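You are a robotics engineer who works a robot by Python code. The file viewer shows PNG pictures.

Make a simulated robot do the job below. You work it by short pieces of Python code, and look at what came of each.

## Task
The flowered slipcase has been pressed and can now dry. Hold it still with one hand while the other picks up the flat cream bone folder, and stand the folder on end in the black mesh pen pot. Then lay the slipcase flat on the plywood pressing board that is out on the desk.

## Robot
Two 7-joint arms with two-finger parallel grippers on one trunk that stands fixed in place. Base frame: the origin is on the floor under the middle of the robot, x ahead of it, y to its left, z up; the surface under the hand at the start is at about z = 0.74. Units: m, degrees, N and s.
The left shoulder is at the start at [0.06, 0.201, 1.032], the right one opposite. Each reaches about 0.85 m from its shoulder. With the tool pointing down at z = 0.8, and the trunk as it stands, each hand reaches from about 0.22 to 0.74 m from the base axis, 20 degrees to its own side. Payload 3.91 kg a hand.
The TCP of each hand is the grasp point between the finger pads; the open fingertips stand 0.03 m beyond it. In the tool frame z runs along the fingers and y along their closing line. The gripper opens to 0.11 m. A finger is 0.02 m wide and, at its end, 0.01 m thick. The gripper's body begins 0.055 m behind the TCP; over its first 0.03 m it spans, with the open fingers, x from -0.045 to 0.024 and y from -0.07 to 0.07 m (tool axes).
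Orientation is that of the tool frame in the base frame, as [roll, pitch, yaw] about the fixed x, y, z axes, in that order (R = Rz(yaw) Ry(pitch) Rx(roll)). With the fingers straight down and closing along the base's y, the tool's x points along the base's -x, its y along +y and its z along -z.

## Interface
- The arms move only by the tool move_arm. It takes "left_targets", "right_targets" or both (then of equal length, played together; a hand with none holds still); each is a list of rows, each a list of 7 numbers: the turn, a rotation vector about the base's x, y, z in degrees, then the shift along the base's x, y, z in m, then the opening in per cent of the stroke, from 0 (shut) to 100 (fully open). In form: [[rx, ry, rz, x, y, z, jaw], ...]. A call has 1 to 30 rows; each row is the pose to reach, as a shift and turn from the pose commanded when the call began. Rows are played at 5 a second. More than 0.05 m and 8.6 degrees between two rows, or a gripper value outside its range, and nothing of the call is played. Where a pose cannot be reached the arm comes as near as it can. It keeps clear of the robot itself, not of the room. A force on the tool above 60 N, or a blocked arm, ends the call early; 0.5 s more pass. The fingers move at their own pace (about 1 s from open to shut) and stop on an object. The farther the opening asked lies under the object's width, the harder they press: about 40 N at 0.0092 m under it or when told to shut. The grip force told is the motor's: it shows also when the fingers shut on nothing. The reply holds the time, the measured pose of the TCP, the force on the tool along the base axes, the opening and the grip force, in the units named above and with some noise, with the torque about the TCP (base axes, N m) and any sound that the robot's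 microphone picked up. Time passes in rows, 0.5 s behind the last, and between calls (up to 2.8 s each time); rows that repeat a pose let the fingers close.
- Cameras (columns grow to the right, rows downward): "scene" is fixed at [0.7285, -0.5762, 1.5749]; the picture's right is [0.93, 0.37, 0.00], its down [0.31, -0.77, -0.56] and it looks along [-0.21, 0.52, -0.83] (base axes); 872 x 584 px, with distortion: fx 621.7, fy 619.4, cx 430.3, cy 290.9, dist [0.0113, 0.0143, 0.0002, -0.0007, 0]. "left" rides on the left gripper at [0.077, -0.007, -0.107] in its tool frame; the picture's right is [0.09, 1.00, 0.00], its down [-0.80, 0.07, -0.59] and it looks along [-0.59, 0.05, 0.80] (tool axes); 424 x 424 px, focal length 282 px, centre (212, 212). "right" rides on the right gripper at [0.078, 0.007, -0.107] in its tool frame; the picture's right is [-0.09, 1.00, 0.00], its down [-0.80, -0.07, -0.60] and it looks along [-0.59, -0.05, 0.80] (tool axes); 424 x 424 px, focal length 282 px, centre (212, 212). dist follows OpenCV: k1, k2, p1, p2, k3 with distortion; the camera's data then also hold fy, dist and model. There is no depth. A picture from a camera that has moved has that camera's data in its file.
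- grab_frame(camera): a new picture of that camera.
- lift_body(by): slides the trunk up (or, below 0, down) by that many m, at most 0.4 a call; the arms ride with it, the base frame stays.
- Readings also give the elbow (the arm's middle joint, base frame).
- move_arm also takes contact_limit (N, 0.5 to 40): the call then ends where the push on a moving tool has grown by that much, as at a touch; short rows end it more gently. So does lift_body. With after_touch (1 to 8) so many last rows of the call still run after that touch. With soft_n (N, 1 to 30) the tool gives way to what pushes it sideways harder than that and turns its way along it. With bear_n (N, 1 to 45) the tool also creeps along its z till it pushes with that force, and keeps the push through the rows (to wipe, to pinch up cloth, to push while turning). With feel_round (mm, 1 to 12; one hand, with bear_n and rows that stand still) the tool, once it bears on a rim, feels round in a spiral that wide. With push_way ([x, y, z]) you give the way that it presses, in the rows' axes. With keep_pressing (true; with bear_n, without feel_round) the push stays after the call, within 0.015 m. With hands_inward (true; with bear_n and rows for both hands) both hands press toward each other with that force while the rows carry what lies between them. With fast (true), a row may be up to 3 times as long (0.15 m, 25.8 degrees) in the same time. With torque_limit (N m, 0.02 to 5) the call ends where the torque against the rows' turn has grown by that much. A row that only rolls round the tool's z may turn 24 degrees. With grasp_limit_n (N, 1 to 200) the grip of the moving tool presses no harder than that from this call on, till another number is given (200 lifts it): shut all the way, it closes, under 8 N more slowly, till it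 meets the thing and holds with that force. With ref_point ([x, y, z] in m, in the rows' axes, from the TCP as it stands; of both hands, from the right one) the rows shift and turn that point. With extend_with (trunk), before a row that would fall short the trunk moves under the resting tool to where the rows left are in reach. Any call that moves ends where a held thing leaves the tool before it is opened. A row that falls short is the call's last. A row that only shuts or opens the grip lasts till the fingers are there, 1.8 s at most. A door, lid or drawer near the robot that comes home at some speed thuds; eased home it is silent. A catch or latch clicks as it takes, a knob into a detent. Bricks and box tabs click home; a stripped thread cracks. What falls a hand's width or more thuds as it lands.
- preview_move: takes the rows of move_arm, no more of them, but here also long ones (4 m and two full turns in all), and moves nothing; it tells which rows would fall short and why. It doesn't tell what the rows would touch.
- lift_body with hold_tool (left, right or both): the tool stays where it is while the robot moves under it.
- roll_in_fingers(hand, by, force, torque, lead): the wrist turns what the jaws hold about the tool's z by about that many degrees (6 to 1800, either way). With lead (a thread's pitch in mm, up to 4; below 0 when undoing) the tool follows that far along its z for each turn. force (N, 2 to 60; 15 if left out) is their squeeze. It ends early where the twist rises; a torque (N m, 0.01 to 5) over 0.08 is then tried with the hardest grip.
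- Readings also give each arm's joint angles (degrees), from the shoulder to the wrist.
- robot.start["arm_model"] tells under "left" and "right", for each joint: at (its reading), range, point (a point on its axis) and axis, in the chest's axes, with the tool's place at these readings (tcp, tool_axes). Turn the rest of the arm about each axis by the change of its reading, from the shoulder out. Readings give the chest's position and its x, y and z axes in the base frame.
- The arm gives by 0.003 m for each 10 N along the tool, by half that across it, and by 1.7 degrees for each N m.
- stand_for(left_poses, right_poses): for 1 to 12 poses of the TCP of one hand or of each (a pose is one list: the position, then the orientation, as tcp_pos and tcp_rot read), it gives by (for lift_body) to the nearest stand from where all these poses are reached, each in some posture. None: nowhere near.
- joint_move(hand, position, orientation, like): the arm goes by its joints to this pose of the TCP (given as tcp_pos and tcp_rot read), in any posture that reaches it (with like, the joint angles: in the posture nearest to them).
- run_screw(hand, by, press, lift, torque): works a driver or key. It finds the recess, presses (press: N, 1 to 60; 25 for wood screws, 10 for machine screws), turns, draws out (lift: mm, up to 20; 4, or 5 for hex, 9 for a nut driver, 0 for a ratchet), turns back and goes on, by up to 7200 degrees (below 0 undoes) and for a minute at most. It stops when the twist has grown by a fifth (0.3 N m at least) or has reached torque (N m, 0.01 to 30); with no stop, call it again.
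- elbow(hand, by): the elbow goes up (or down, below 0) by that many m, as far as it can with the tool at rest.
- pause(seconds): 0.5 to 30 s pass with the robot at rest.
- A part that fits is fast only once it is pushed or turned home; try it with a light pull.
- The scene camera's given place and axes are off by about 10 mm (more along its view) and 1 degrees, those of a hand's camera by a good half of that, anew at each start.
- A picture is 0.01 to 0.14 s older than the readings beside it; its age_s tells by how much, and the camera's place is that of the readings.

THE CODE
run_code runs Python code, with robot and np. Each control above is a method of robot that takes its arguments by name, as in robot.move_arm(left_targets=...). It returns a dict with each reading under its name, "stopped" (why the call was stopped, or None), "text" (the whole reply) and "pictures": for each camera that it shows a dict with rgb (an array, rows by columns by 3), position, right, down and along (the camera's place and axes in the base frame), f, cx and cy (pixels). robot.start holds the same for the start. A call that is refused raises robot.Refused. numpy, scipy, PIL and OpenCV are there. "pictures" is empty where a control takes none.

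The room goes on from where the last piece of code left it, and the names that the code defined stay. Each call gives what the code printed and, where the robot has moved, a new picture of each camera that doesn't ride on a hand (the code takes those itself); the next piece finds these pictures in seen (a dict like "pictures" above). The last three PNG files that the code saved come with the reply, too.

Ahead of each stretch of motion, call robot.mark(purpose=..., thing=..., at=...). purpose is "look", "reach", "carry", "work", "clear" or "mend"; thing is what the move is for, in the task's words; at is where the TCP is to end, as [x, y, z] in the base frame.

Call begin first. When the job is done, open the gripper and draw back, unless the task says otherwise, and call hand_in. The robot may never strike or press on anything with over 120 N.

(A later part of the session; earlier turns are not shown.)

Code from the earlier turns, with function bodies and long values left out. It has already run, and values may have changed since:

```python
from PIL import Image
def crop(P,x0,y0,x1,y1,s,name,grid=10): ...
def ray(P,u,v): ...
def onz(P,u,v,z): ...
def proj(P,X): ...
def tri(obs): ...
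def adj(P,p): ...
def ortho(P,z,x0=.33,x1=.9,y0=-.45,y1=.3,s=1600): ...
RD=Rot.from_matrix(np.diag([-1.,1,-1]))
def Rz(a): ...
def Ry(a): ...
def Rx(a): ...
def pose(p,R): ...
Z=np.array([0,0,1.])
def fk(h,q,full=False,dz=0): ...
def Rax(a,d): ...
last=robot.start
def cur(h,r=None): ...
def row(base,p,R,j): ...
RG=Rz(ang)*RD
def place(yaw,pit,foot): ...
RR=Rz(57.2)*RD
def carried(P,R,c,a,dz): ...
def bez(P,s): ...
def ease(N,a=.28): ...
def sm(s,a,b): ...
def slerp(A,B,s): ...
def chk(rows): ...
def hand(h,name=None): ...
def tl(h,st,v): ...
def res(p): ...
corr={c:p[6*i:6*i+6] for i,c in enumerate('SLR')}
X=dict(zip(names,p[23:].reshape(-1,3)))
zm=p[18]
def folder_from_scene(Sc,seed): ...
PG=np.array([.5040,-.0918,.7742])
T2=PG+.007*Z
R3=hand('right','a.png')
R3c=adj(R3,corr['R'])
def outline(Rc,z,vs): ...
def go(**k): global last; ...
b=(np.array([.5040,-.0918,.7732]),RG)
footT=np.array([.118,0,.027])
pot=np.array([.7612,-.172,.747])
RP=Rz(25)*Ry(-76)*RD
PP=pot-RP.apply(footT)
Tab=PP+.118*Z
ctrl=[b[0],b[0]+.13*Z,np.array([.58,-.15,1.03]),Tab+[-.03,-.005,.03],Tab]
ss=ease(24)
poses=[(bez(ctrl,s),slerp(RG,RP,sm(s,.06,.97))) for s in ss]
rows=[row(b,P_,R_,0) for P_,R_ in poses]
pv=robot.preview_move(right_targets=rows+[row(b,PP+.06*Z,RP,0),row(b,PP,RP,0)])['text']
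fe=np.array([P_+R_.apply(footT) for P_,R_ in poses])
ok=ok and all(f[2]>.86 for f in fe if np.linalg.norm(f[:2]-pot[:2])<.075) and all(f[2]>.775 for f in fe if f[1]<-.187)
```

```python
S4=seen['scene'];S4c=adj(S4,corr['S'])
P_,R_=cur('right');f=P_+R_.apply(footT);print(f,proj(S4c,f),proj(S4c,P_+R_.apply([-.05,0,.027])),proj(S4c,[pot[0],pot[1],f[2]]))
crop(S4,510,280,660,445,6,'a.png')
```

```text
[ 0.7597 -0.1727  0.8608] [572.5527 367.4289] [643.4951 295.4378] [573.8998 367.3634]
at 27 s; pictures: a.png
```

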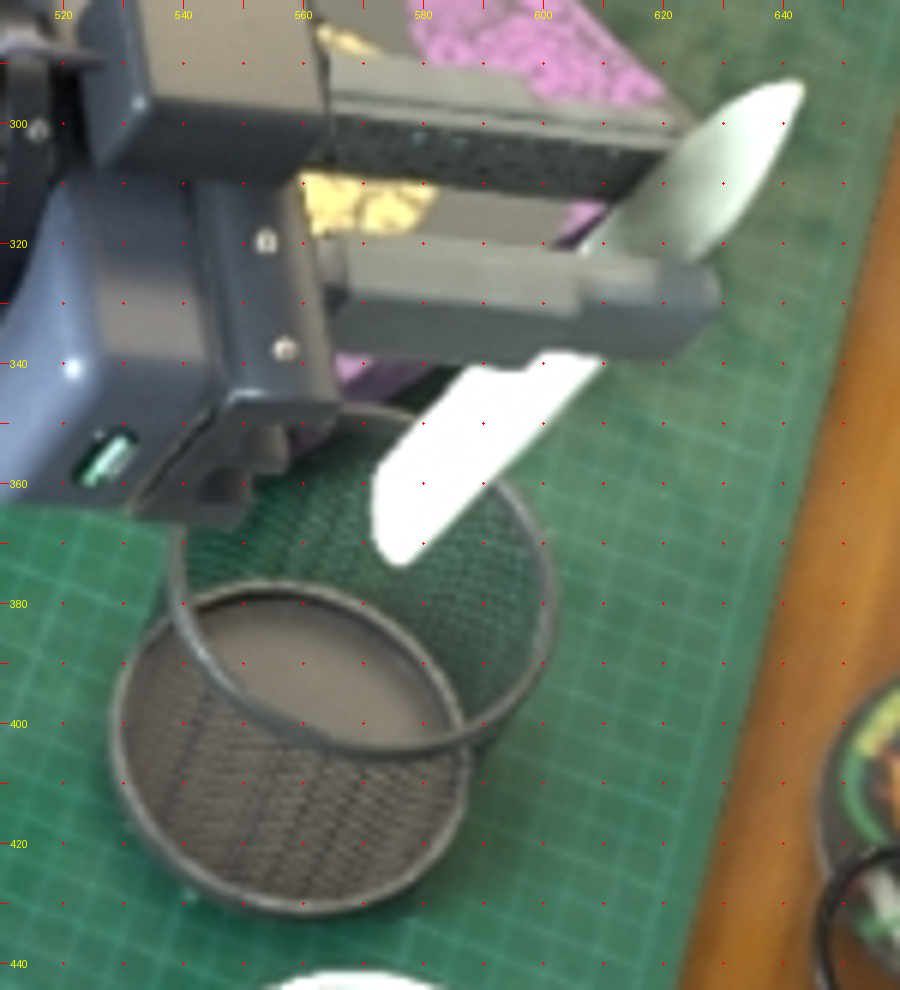

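```python
r=go(right_targets=[[0,0,0,0.002*s,0.001*s,-.106*s,0] for s in ease(9)])
r=go(right_targets=[[0,0,0,0,0,-z,0] for z in (.003,.006,.008,.010,.012,.0135,.015,.0165)],contact_limit=2)
P_,R_=cur('right');print(P_+R_.apply(footT))
R6=hand('right','a.png')
crop(robot.grab_frame(camera='scene')['pictures']['scene'],480,300,660,445,6,'b.png',0)
```

```text
t: 29.5
left_tcp_pos: [0.6937, 0.0725, 0.8042]
left_tcp_rot: [157.8, -0.2, 57.3]
left_wrist_force: [-0.6, 0.8, 5.5]
left_still pressing with: 5
left_ft_torque: [0.0, 0.01, -0.03]
left_width: 0.0
left_grasp_force: 30.6
left_joint angles: [2.1, 71.2, 20.4, 56.2, -43.0, 41.9, -94.8]
left_elbow: [0.3814, 0.2506, 1.1326]
right_tcp_pos: [0.7648, -0.1689, 0.8781]
right_tcp_rot: [178.5, 75.8, -156.3]
right_wrist_force: [-0.6, 0.7, -0.2]
right_ft_torque: [-0.03, -0.03, 0.02]
right_width: 0.0219
right_grasp_force: 17.5
right_joint angles: [25.7, 69.8, 30.9, 69.2, -58.4, -18.3, -2.6]
right_elbow: [0.3448, -0.3719, 1.0978]
t: 31.4
left_tcp_pos: [0.6937, 0.0725, 0.8042]
left_tcp_rot: [157.8, -0.2, 57.3]
left_wrist_force: [-0.8, 0.4, 4.6]
left_still pressing with: 5
left_ft_torque: [-0.03, 0.0, -0.02]
left_width: 0.0
left_grasp_force: 31.3
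left_joint angles: [2.1, 71.2, 20.4, 56.2, -42.9, 42.0, -94.8]
left_elbow: [0.3814, 0.2506, 1.1326]
right_tcp_pos: [0.7665, -0.1697, 0.8669]
right_tcp_rot: [178.5, 75.8, -156.3]
right_wrist_force: [1.6, -0.6, 0.2]
right_ft_torque: [-0.03, 0.01, 0.02]
right_width: 0.0219
right_grasp_force: 17.4
right_joint angles: [25.9, 71.3, 31.0, 68.1, -59.5, -18.7, -2.4]
right_elbow: [0.351, -0.3679, 1.0896]
stopped in row 7 (right hand): the force on the tool changed by as much as was asked; the commanded pose now lies on the row's line, as far along as the tool got
[ 0.7637 -0.1702  0.7459]
at 31 s; pictures: scene, a.png, b.png
```

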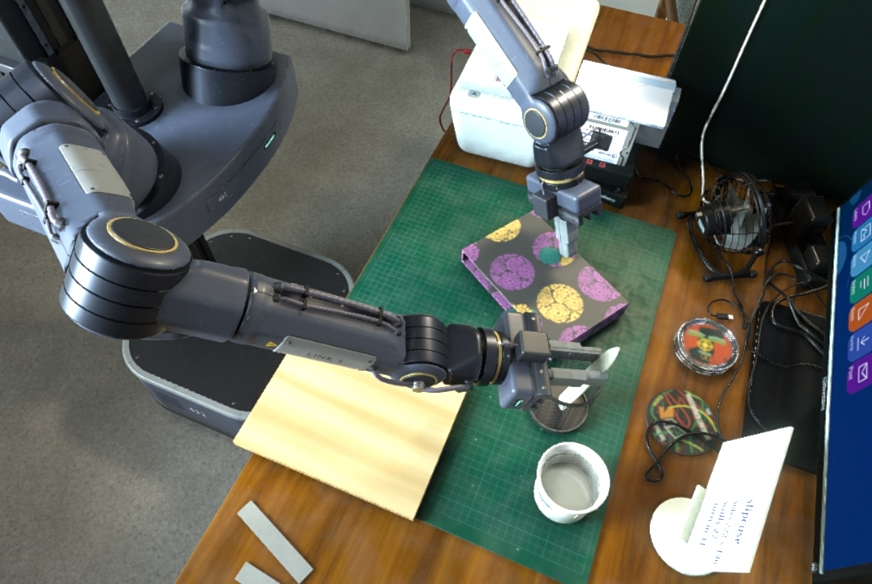

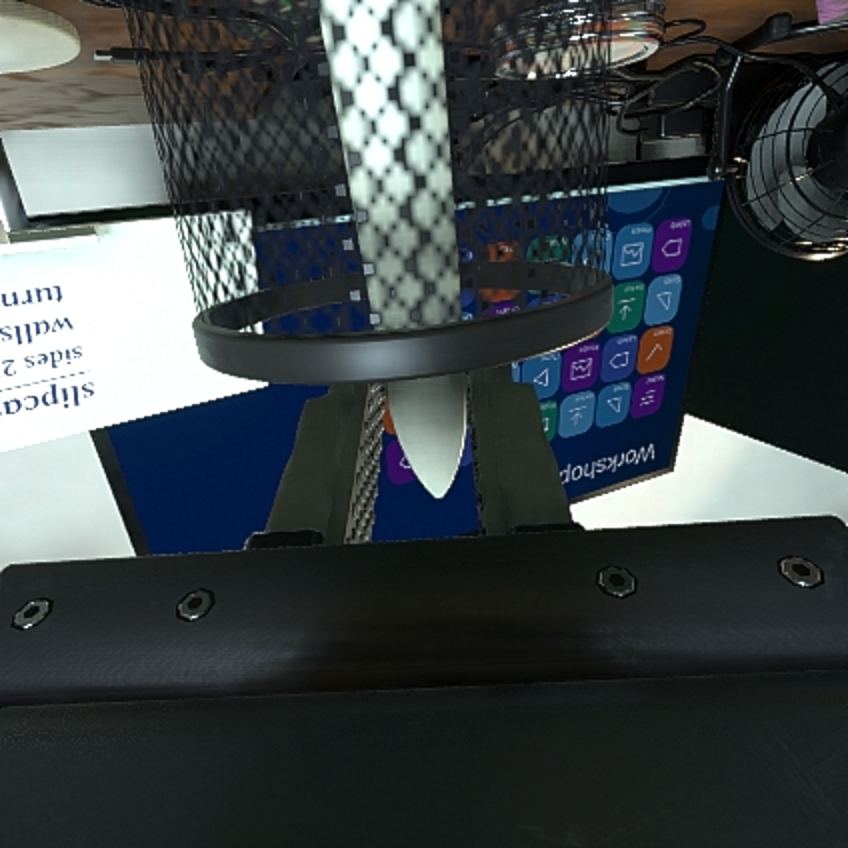

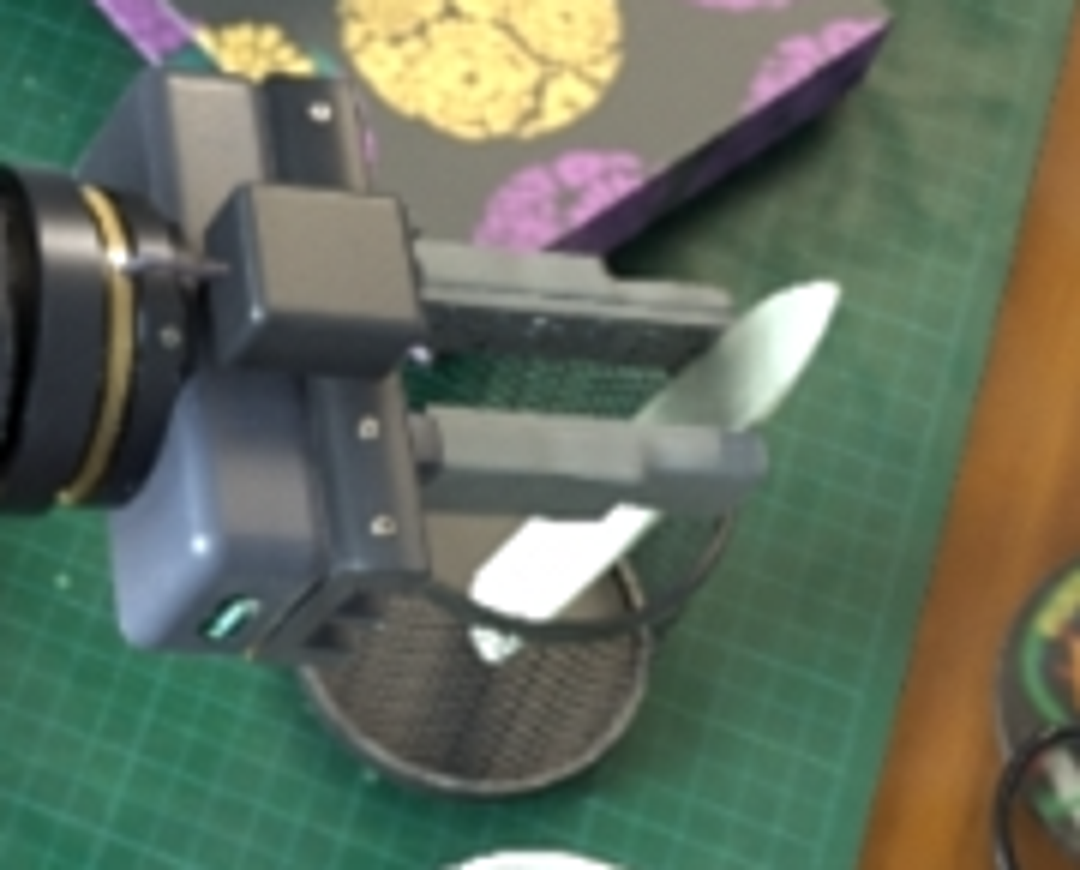

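```python
b=cur('right')
back=np.array([-np.cos(np.radians(15)),-np.sin(np.radians(15)),0])
Tb=b[0]+.105*back+[0,.03,.012];Rb=slerp(b[1],RR,.3)
rows=[row(b,bez([b[0],b[0]-.055*b[1].apply(Z),Tb],s),slerp(b[1],Rb,sm(s,.1,1.0)),42+33*s) for s in ease(8)]
chk(rows)
robot.mark(purpose='clear',thing='bone folder',at=[float(v) for v in Tb])
go(right_targets=[[0,0,0,0,0,0,42]]+rows)
R7=hand('right','a.png')
S5=robot.grab_frame(camera='scene')['pictures']['scene']
crop(S5,440,195,660,445,5,'b.png')
```

```text
rows 8 max step 0.0176 6.56
t: 34.1
left_tcp_pos: [0.6937, 0.0725, 0.8042]
left_tcp_rot: [157.8, -0.3, 57.3]
left_wrist_force: [0.0, -0.3, 5.4]
left_still pressing with: 5
left_ft_torque: [0.01, 0.0, 0.0]
left_width: 0.0
left_grasp_force: 30.7
left_joint angles: [2.1, 71.2, 20.4, 56.1, -42.9, 42.0, -94.9]
left_elbow: [0.3814, 0.2506, 1.1326]
right_tcp_pos: [0.6631, -0.1676, 0.8811]
right_tcp_rot: [-172.1, 53.1, -139.5]
right_wrist_force: [0.1, -0.3, -0.1]
right_ft_torque: [0.03, -0.02, -0.01]
right_width: 0.081
right_grasp_force: 0.0
right_joint angles: [25.3, 52.3, 27.4, 89.6, -60.0, -0.1, -0.8]
right_elbow: [0.3029, -0.3806, 1.1906]
at 34 s; pictures: scene, a.png, b.png
```

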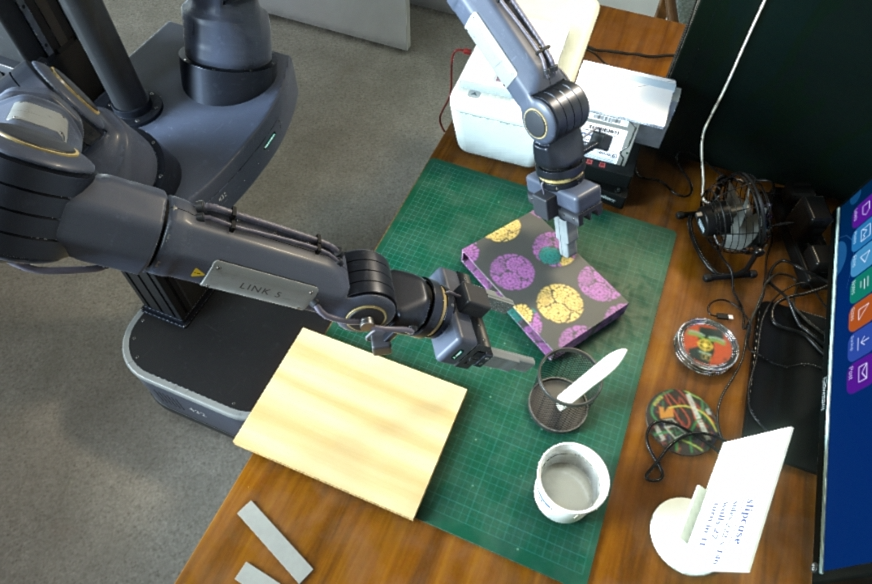

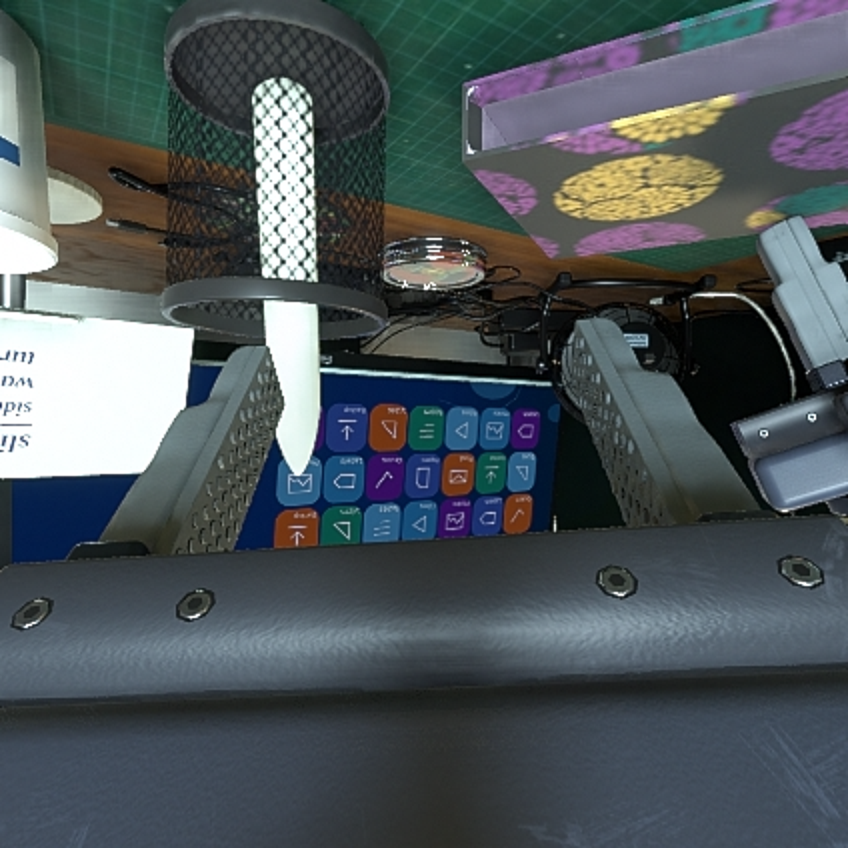

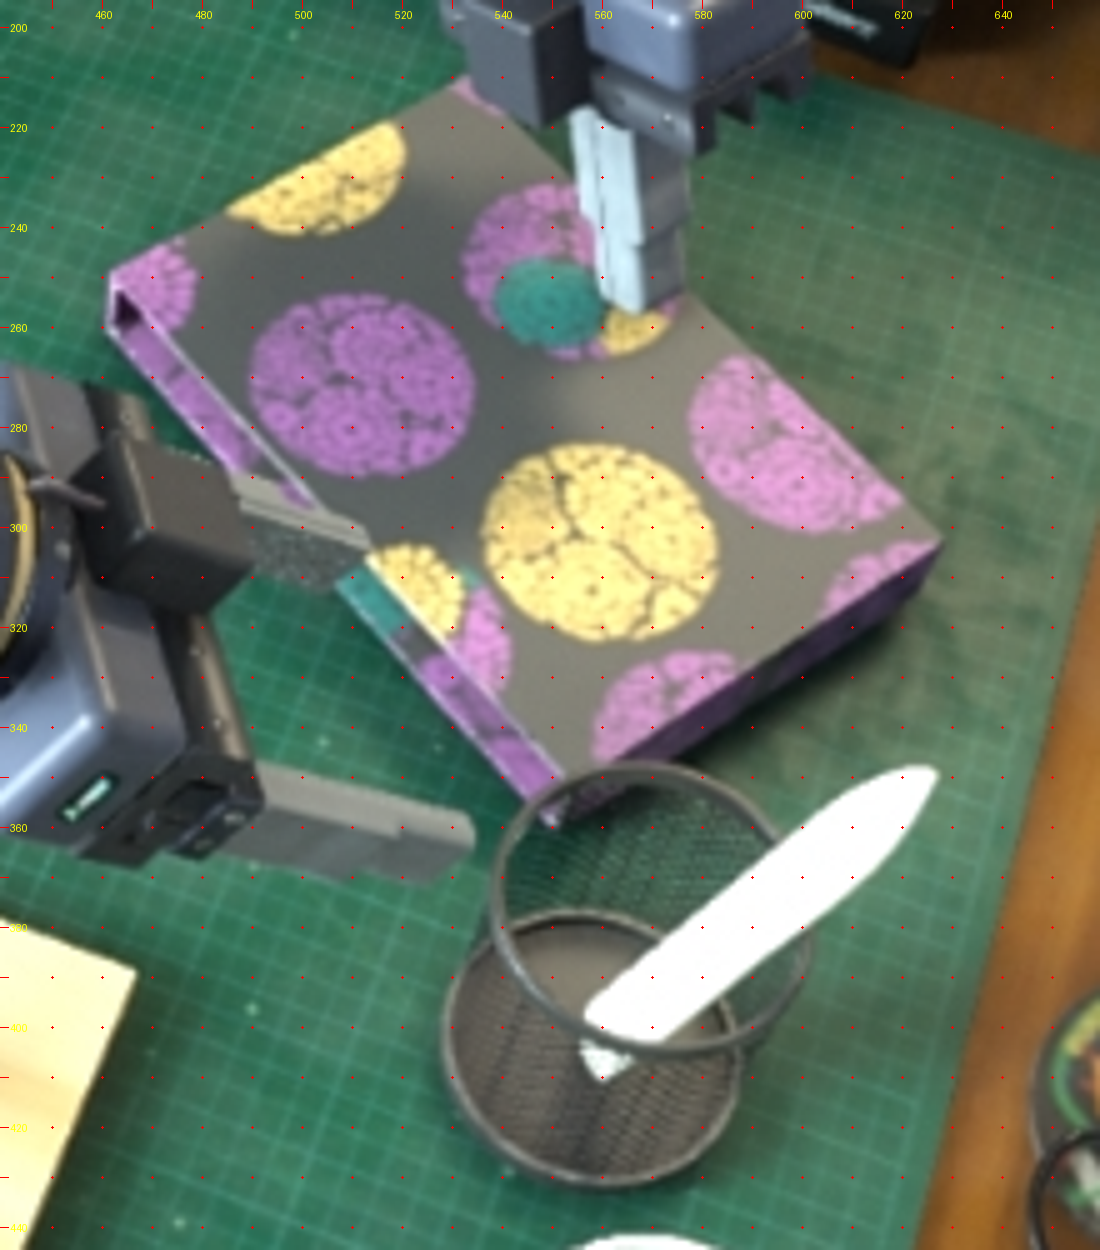

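```python
Q=np.array([X[k+' top'] for k in 'ABCD']);cc=Q.mean(0);cc[2]=0
ev=(Q[2]-Q[1])+(Q[3]-Q[0]);ae=np.degrees(np.arctan2(ev[1],ev[0]));print(cc,ae)
an=ae+90;n=np.array([np.cos(np.radians(an)),np.sin(np.radians(an)),0]);e=np.array([n[1],-n[0],0])
print((Q-cc)@n,(Q-cc)@e)
RL2=Rax(n,-22)*Rz(an-180)*RD;RR=Rz(an)*RD
PLs=cc+.090*n+.7790*Z;PRs=cc-.089*n+.7785*Z
bl=cur('left');br=cur('right')
N=16;ss=ease(N)
from scipy.interpolate import PchipInterpolator as PI
l0=bl[0]-cc
fn=PI([0,.12,.6,1],[l0@n,l0@n+.003,.093,.090]);fe_=PI([0,.1,.7,1],[l0@e,l0@e+.001,0,0]);fz=PI([0,.25,.55,1],[l0[2],l0[2]+.013,l0[2]+.007,.779])
lp=[(cc+fn(s)*n+fe_(s)*e+fz(s)*Z,slerp(bl[1],RL2,s)) for s in ss]
rp=[(bez([br[0],np.array([.625,-.13,.885]),PRs-.012*n+.06*Z,PRs],s),slerp(br[1],RR,np.sin(min(1,s/.85)*np.pi/2))) for s in ss]
for (a,Ra),(b_,Rb_) in zip(lp,rp):
    t=[b_+Rb_.apply([-.01,y,.03]) for y in(-.05,.05)]
    print(round((a-cc)@n-.01,4),round(a[2]-.031,4),'|',[(round((q-cc)@n,3),round(q[2],3),round(np.linalg.norm(q[:2]-pot[:2]),3)) for q in np.array(t)].__repr__().replace('np.float64',''))
ll=[row(bl,*q,0) for q in lp];rr=[row(br,*q,75) for q in rp]
pv=robot.preview_move(left_targets=ll,right_targets=rr)['text'];print(pv)
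if chk(ll) and chk(rr) and 'every row' in pv:
    robot.mark(purpose='reach',thing='flowered slipcase',at=[float(v) for v in PRs])
    go(left_targets=ll,right_targets=rr)
    L8=hand('left');R8=hand('right')
    Image.fromarray(np.hstack([L8['rgb'],R8['rgb']])).resize((1696,848),Image.LANCZOS).save('h.png')
print(PLs,PRs)
```

```text
[0.6785 0.0128 0.    ] -32.58630394424144
[-0.073  0.073  0.073 -0.073] [-0.1125 -0.1116  0.1123  0.1118]
0.0488 0.7745 | [((-0.152), (0.875), (0.05)), ((-0.114), (0.866), (0.121))]
0.0495 0.7772 | [((-0.15), (0.874), (0.052)), ((-0.114), (0.864), (0.128))]
0.0509 0.7809 | [((-0.146), (0.871), (0.055)), ((-0.114), (0.861), (0.137))]
0.0539 0.7846 | [((-0.141), (0.866), (0.061)), ((-0.114), (0.856), (0.149))]
0.0598 0.7862 | [((-0.134), (0.858), (0.069)), ((-0.113), (0.849), (0.163))]
0.0671 0.7855 | [((-0.127), (0.849), (0.078)), ((-0.111), (0.841), (0.174))]
0.0743 0.7839 | [((-0.12), (0.839), (0.086)), ((-0.109), (0.833), (0.185))]
0.08 0.7817 | [((-0.113), (0.828), (0.095)), ((-0.106), (0.824), (0.194))]
0.0829 0.7791 | [((-0.107), (0.817), (0.102)), ((-0.102), (0.814), (0.202))]
0.083 0.7754 | [((-0.1), (0.804), (0.109)), ((-0.098), (0.803), (0.209))]
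0.0829 0.7703 | [((-0.094), (0.791), (0.114)), ((-0.093), (0.791), (0.214))]
0.0824 0.7641 | [((-0.088), (0.778), (0.119)), ((-0.088), (0.778), (0.218))]
0.0818 0.7579 | [((-0.084), (0.766), (0.121)), ((-0.084), (0.766), (0.22))]
0.081 0.753 | [((-0.081), (0.757), (0.123)), ((-0.081), (0.757), (0.221))]
0.0803 0.7496 | [((-0.08), (0.751), (0.123)), ((-0.08), (0.751), (0.221))]
0.08 0.748 | [((-0.079), (0.748), (0.123)), ((-0.079), (0.748), (0.222))]
every row is in reach
rows 16 max step 0.0082 0.03
rows 16 max step 0.0146 7.98
t: 38.4
left_tcp_pos: [0.7275, 0.0877, 0.7773]
left_tcp_rot: [158.4, 0.5, 57.2]
left_wrist_force: [0.5, -0.6, 0.1]
left_ft_torque: [-0.02, 0.02, -0.06]
left_width: 0.0
left_grasp_force: 30.9
left_joint angles: [3.1, 80.0, 22.8, 40.7, -40.7, 47.6, -103.7]
left_elbow: [0.3934, 0.2385, 1.0806]
right_tcp_pos: [0.6318, -0.062, 0.7772]
right_tcp_rot: [180.0, 0.2, -122.5]
right_wrist_force: [1.0, 0.5, 0.5]
right_ft_torque: [0.0, 0.0, -0.01]
right_width: 0.081
right_grasp_force: 0.0
right_joint angles: [0.9, 78.2, 30.4, 50.8, -54.9, 68.5, -22.3]
right_elbow: [0.3887, -0.2274, 1.0938]
[0.727  0.0886 0.779 ] [ 0.6306 -0.0622  0.7785]
at 38 s; pictures: scene, h.png
```

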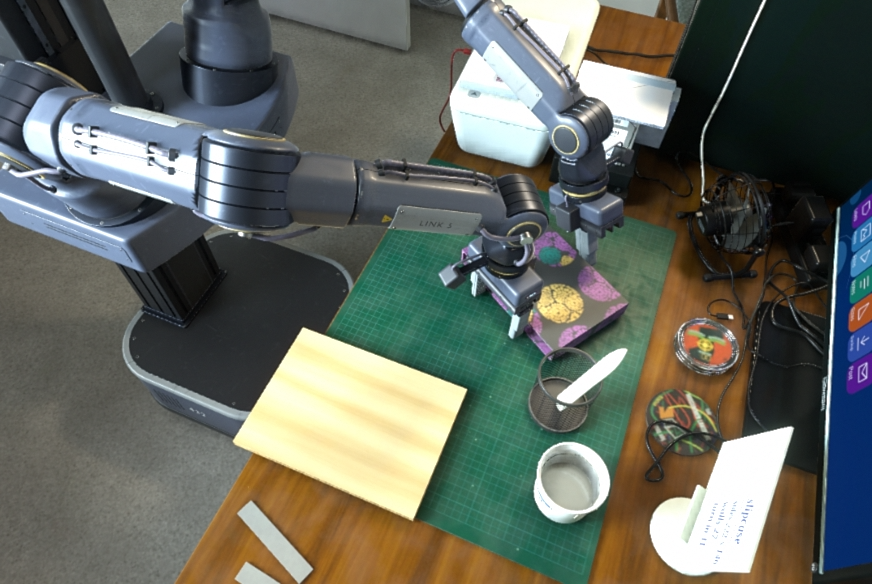

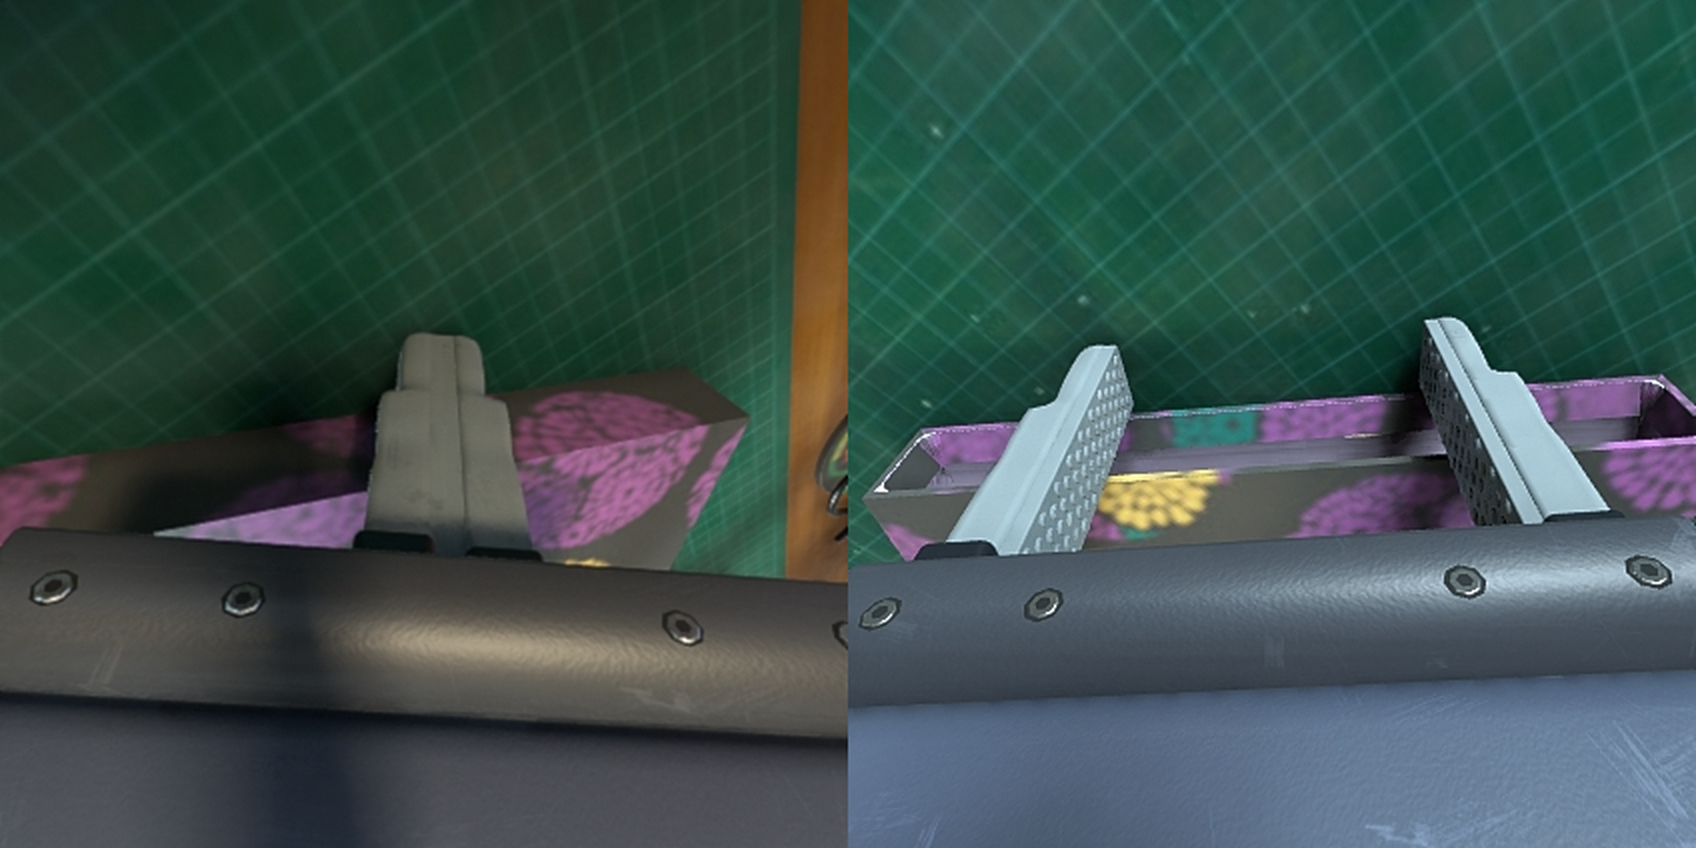

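```python
bc=np.array([.512,-.298,0]);rot_end=-ae
def carry_path(N,z_end):
    ss=ease(N,.25)
    xy=[cc,cc+[-.06,0,0],np.array([.52,-.08,0]),bc]
    out=[]
    for s in ss:
        t=PI([0,.06,.16,.86,.96,1],[0,.015,.14,.93,.995,1])(s)
        z=PI([0,.1,.3,.82,1],[0,.024,.04,.038,z_end])(s)
        out.append((bez(xy,t),rot_end*sm(t,.05,.95),float(z)))
    return out
way=carry_path(30,.02)
dm=[]
for c,a,z in way:
    q=Rz(-a).apply(pot-c);dm.append(np.hypot(max(0,abs(q@n)-.073),max(0,abs(q@e)-.112))-.042)
print(np.round(dm,3))
bl=(PLs,RL2);br=(PRs,RR)
ll=[row(bl,*carried(cc+.083*n+.779*Z,RL2,*w),0) for w in way];rr=[row(br,*carried(cc-.083*n+.7785*Z,RR,*w),75) for w in way]
chk(ll);chk(rr)
pv=robot.preview_move(left_targets=ll,right_targets=rr)['text'];print(pv)
if 'every row' in pv:
    robot.mark(purpose='reach',thing='flowered slipcase',at=[float(v) for v in PRs+.006*n])
    go(left_targets=[[0,0,0,0,0,0,0]]*6,right_targets=[[0,0,0,0,0,0,75]]*6,bear_n=8,hands_inward=True,ref_point=[float(v) for v in (PLs-PRs)/2])
    L9=hand('left');R9=hand('right')
    Image.fromarray(np.hstack([L9['rgb'],R9['rgb']])).resize((1696,848),Image.LANCZOS).save('h.png')
    for h in('left','right'): print((cur(h)[0]-cc)@n,(cur(h)[0]-cc)@e)
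```

```text
[0.027 0.027 0.027 0.028 0.029 0.033 0.037 0.04  0.043 0.045 0.048 0.05  0.053 0.056 0.059 0.062 0.066 0.07  0.075 0.08  0.084 0.088 0.091 0.094 0.099 0.102
 0.104 0.105 0.105 0.105]
rows 30 max step 0.0227 2.83
rows 30 max step 0.0218 2.83
every row is in reach
t: 39.9
left_tcp_pos: [0.7241, 0.0836, 0.777]
left_tcp_rot: [158.3, 0.0, 57.3]
left_wrist_force: [4.9, 6.5, -0.9]
left_mean force: [3.26, 4.05, -0.8]
left_ft_torque: [0.0, -0.06, -0.07]
left_width: 0.0
left_grasp_force: 31.1
left_joint angles: [2.7, 79.3, 22.1, 42.4, -41.2, 46.4, -102.1]
left_elbow: [0.3931, 0.2375, 1.0875]
right_tcp_pos: [0.6375, -0.0582, 0.7756]
right_tcp_rot: [179.9, -0.2, -122.1]
right_wrist_force: [-5.4, -5.3, 1.2]
right_mean force: [-3.56, -4.21, 1.01]
right_ft_torque: [-0.01, 0.04, 0.16]
right_width: 0.0812
right_grasp_force: 0.5
right_joint angles: [-0.1, 79.5, 30.4, 48.1, -54.6, 69.7, -23.4]
right_elbow: [0.3918, -0.2236, 1.0925]
0.08420311318279342 0.00026414594068287255
-0.08191500456580592 0.00366575668597524
at 40 s; pictures: scene, h.png
```

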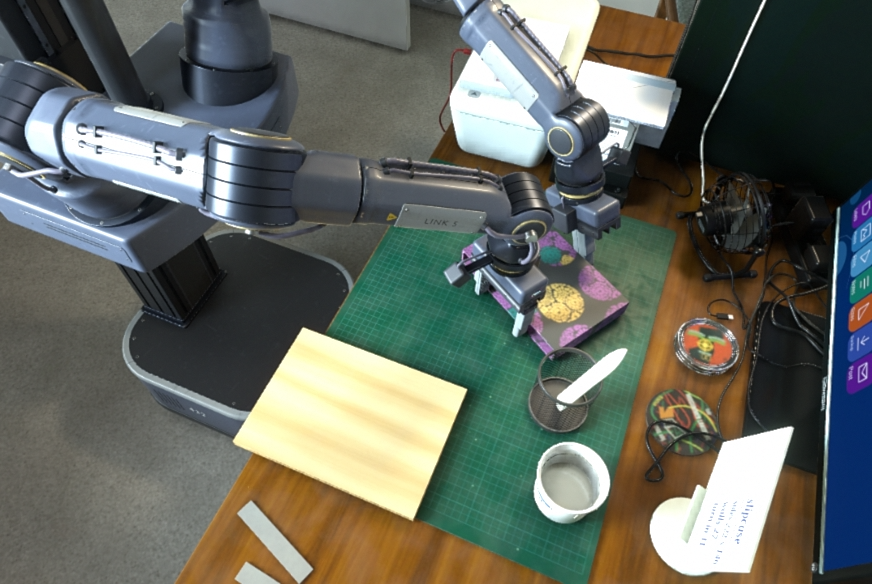

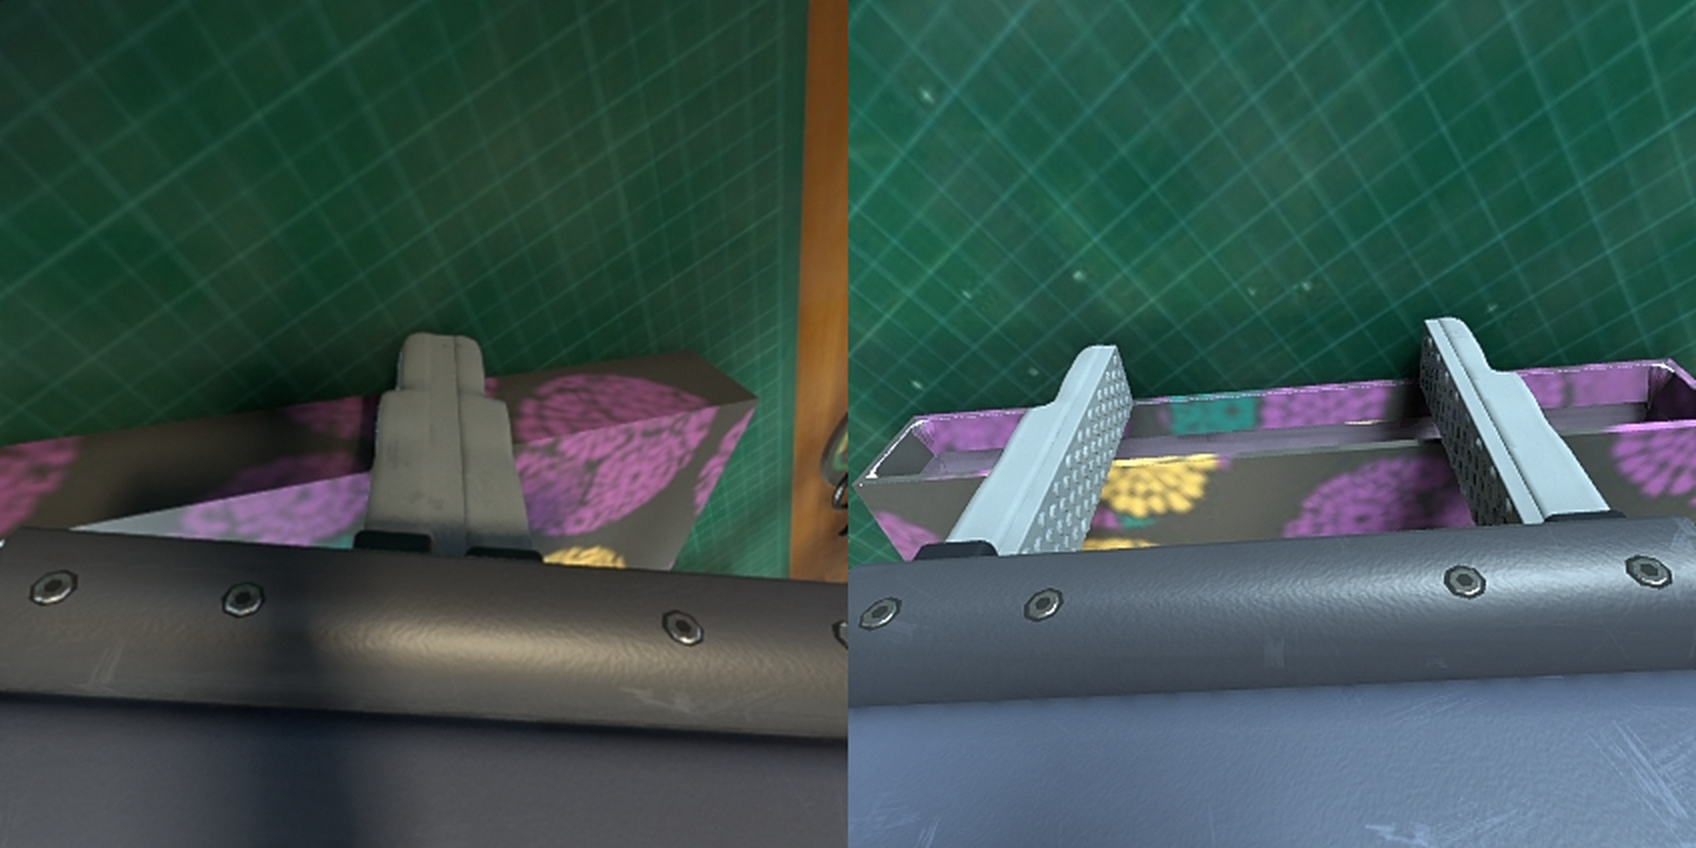

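```python
def two(rows6,f=12,**k):
    ref=(cur('left')[0]-cur('right')[0])/2
    return go(left_targets=[[float(v) for v in r]+[0] for r in rows6],right_targets=[[float(v) for v in r]+[75] for r in rows6],bear_n=f,hands_inward=True,ref_point=[float(v) for v in ref],**k)
def both():
    L=hand('left');R=hand('right')
    Image.fromarray(np.hstack([L['rgb'],R['rgb']])).resize((1696,848),Image.LANCZOS).save('h.png');return L,R
robot.mark(purpose='carry',thing='flowered slipcase',at=[.512,-.381,.789])
two([[0,0,0,*bez([[0,0,0],[0,0,.022],[-.025,0,.03]],s)] for s in ease(9)])
L10,R10=both()
```

```text
t: 42.1
left_tcp_pos: [0.6995, 0.0836, 0.8064]
left_tcp_rot: [158.2, -0.3, 57.5]
left_wrist_force: [7.4, 9.6, -2.0]
left_ft_torque: [0.09, -0.1, -0.06]
left_width: 0.0
left_grasp_force: 31.1
left_joint angles: [2.8, 71.2, 20.5, 54.5, -41.9, 43.5, -96.8]
left_elbow: [0.3799, 0.2541, 1.1288]
right_tcp_pos: [0.6111, -0.0569, 0.8042]
right_tcp_rot: [-180.0, -0.4, -122.2]
right_wrist_force: [-6.5, -8.9, -0.1]
right_ft_torque: [0.03, 0.04, 0.29]
right_width: 0.0812
right_grasp_force: 0.9
right_joint angles: [0.4, 72.9, 30.3, 58.0, -53.9, 68.8, -19.0]
right_elbow: [0.3824, -0.2341, 1.1267]
at 42 s; pictures: scene, h.png
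```

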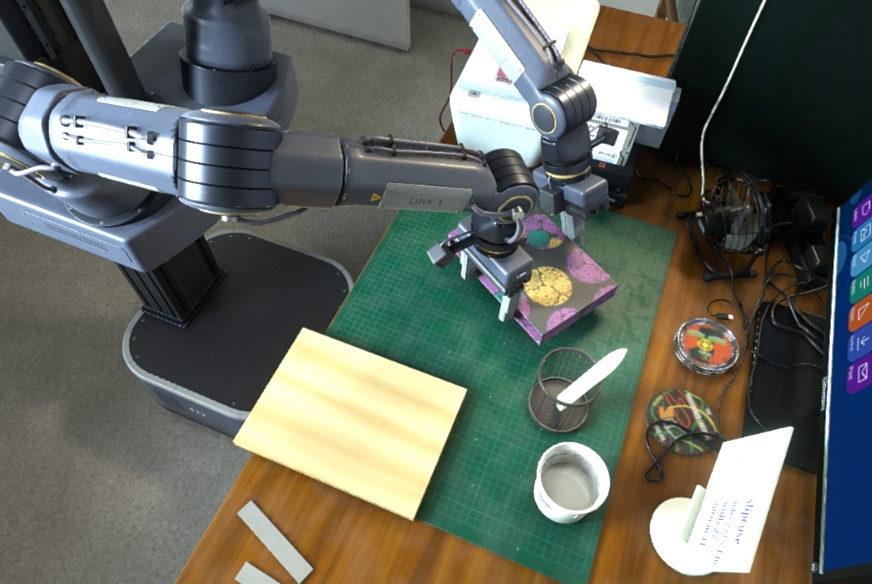

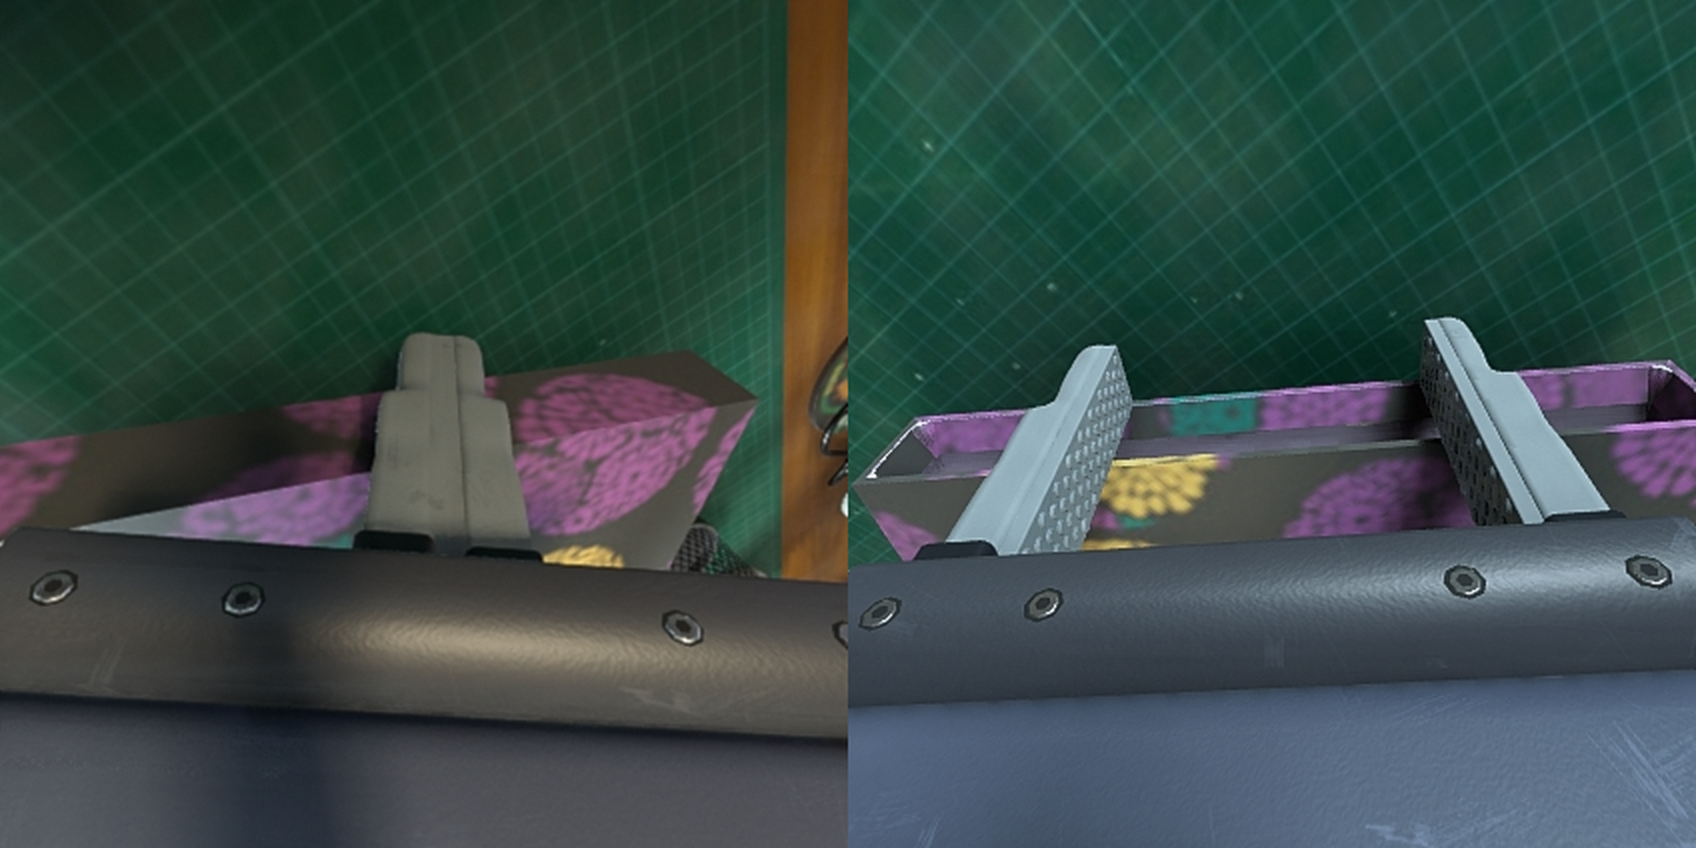

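```python
bl=cur('left');br=cur('right');c0=(bl[0]+br[0])/2
D=np.array([.510-c0[0],-.298-c0[1],0]);A_=32.3
r6=[]
for s in ease(30,.25):
    d=bez([[0,0,0],[-.06,-.01,0],[D[0],-.12,0],D],s);d[2]=.003*sm(s,0,.2)-.010*sm(s,.8,1.05)
    r6.append([0,0,A_*s,*d])
dm=[]
for r in r6:
    q=Rz(-r[2]).apply(pot-c0-r[3:]);dm.append(np.hypot(max(0,abs(q@n)-.073),max(0,abs(q@e)-.112))-.042)
print(min(dm))
def ex(b,r,j): return row(b,c0+r[3:]+Rz(r[2]).apply(b[0]-c0),Rz(r[2])*b[1],j)
ll=[ex(bl,r,0) for r in r6];rr=[ex(br,r,75) for r in r6];chk(ll);chk(rr)
pv=robot.preview_move(left_targets=ll,right_targets=rr)['text'];print(pv)
if 'every row' in pv and min(dm)>.025:
    two(r6)
    L11,R11=both()
```

```text
0.03979751489545776
rows 30 max step 0.0209 1.37
rows 30 max step 0.0207 1.37
every row is in reach
t: 48.6
left_tcp_pos: [0.5117, -0.2577, 0.8001]
left_tcp_rot: [158.7, 1.0, 90.0]
left_wrist_force: [2.8, 8.4, -0.7]
left_ft_torque: [-0.54, 0.15, 0.02]
left_width: 0.0
left_grasp_force: 30.7
left_joint angles: [-48.5, 85.4, -1.8, 49.7, -35.7, 49.9, -20.6]
left_elbow: [0.2815, -0.0276, 1.1449]
right_tcp_pos: [0.514, -0.3451, 0.799]
right_tcp_rot: [-179.8, 1.0, -90.1]
right_wrist_force: [-2.7, -9.0, -0.6]
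right_ft_torque: [0.58, -0.17, 0.24]
right_width: 0.0811
right_grasp_force: 0.1
right_joint angles: [38.5, 50.7, 32.5, 86.3, -55.0, 55.8, -72.0]
right_elbow: [0.2672, -0.4275, 1.1789]
at 49 s; pictures: scene, h.png
```

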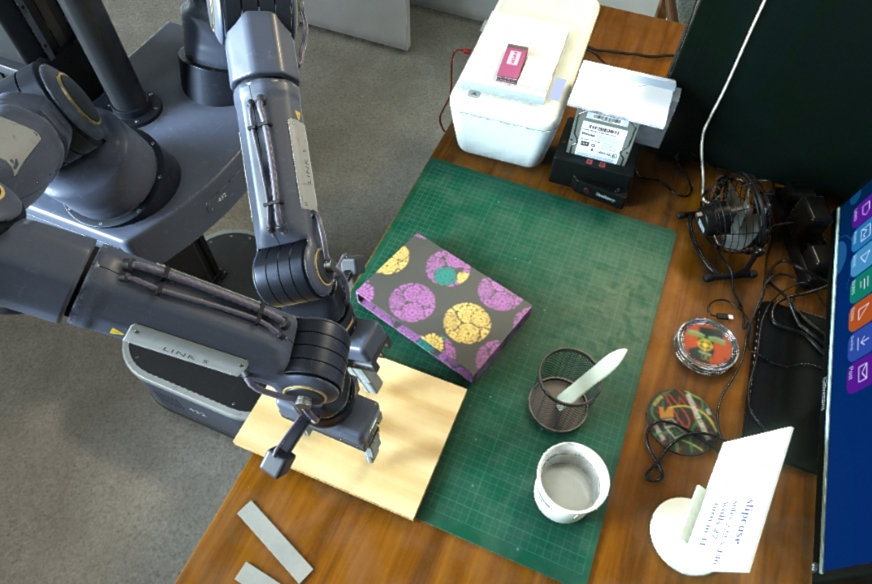

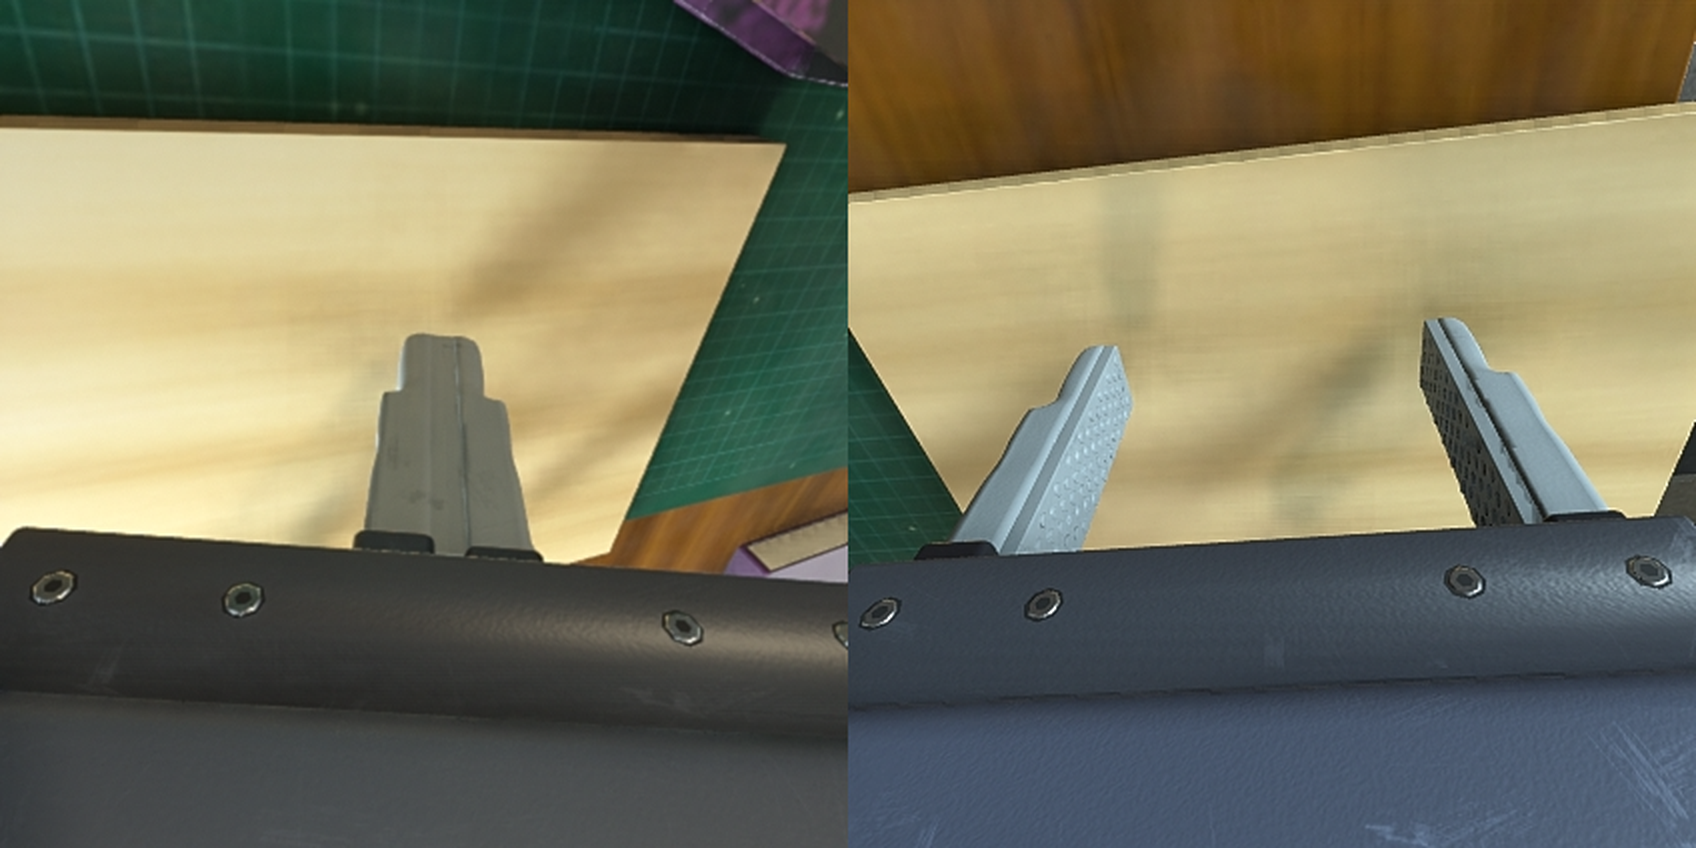

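```python
print(last['text'][-300:])
S6=robot.grab_frame(camera='scene')['pictures']['scene'];S6c=adj(S6,corr['S'])
crop(S6,340,220,550,400,6,'a.png')
ortho(S6c,.7742,.36,.82,-.42,.12,2000).save('b.png')
r6a=np.array(r6);print(np.c_[r6a[:,2],c0[:2]+r6a[:,3:5],np.r_[0,np.linalg.norm(np.diff(r6a[:,3:],axis=0),axis=1)*5]][6:16])
```

```text
1789]
left joints allow a turn about the tool's z of: [110.0, -180.0]
right joints allow a turn about the tool's z of: [100.0, -110.0]
trunk travel left (down, up): [-0.477, 0.113]
chest position: [0.0025, -0.0008, 1.0335]
chest axes: [[1.0, 0.0, -0.0023], [0.0, 1.0, 0.0019], [0.0023, -0.0019, 1.0]]
[[ 5.2255  0.6247  0.0007  0.0453]
 [ 6.5911  0.6163 -0.0051  0.0508]
 [ 7.9567  0.608  -0.012   0.054 ]
 [ 9.3222  0.5997 -0.0198  0.0573]
 [10.6878  0.5914 -0.0287  0.0607]
 [12.0533  0.5833 -0.0387  0.0641]
 [13.4189  0.5754 -0.0496  0.0675]
 [14.7844  0.5676 -0.0614  0.0709]
 [16.15    0.5602 -0.0743  0.0744]
 [17.5156  0.553  -0.0882  0.0779]]
at 49 s; pictures: a.png, b.png
```

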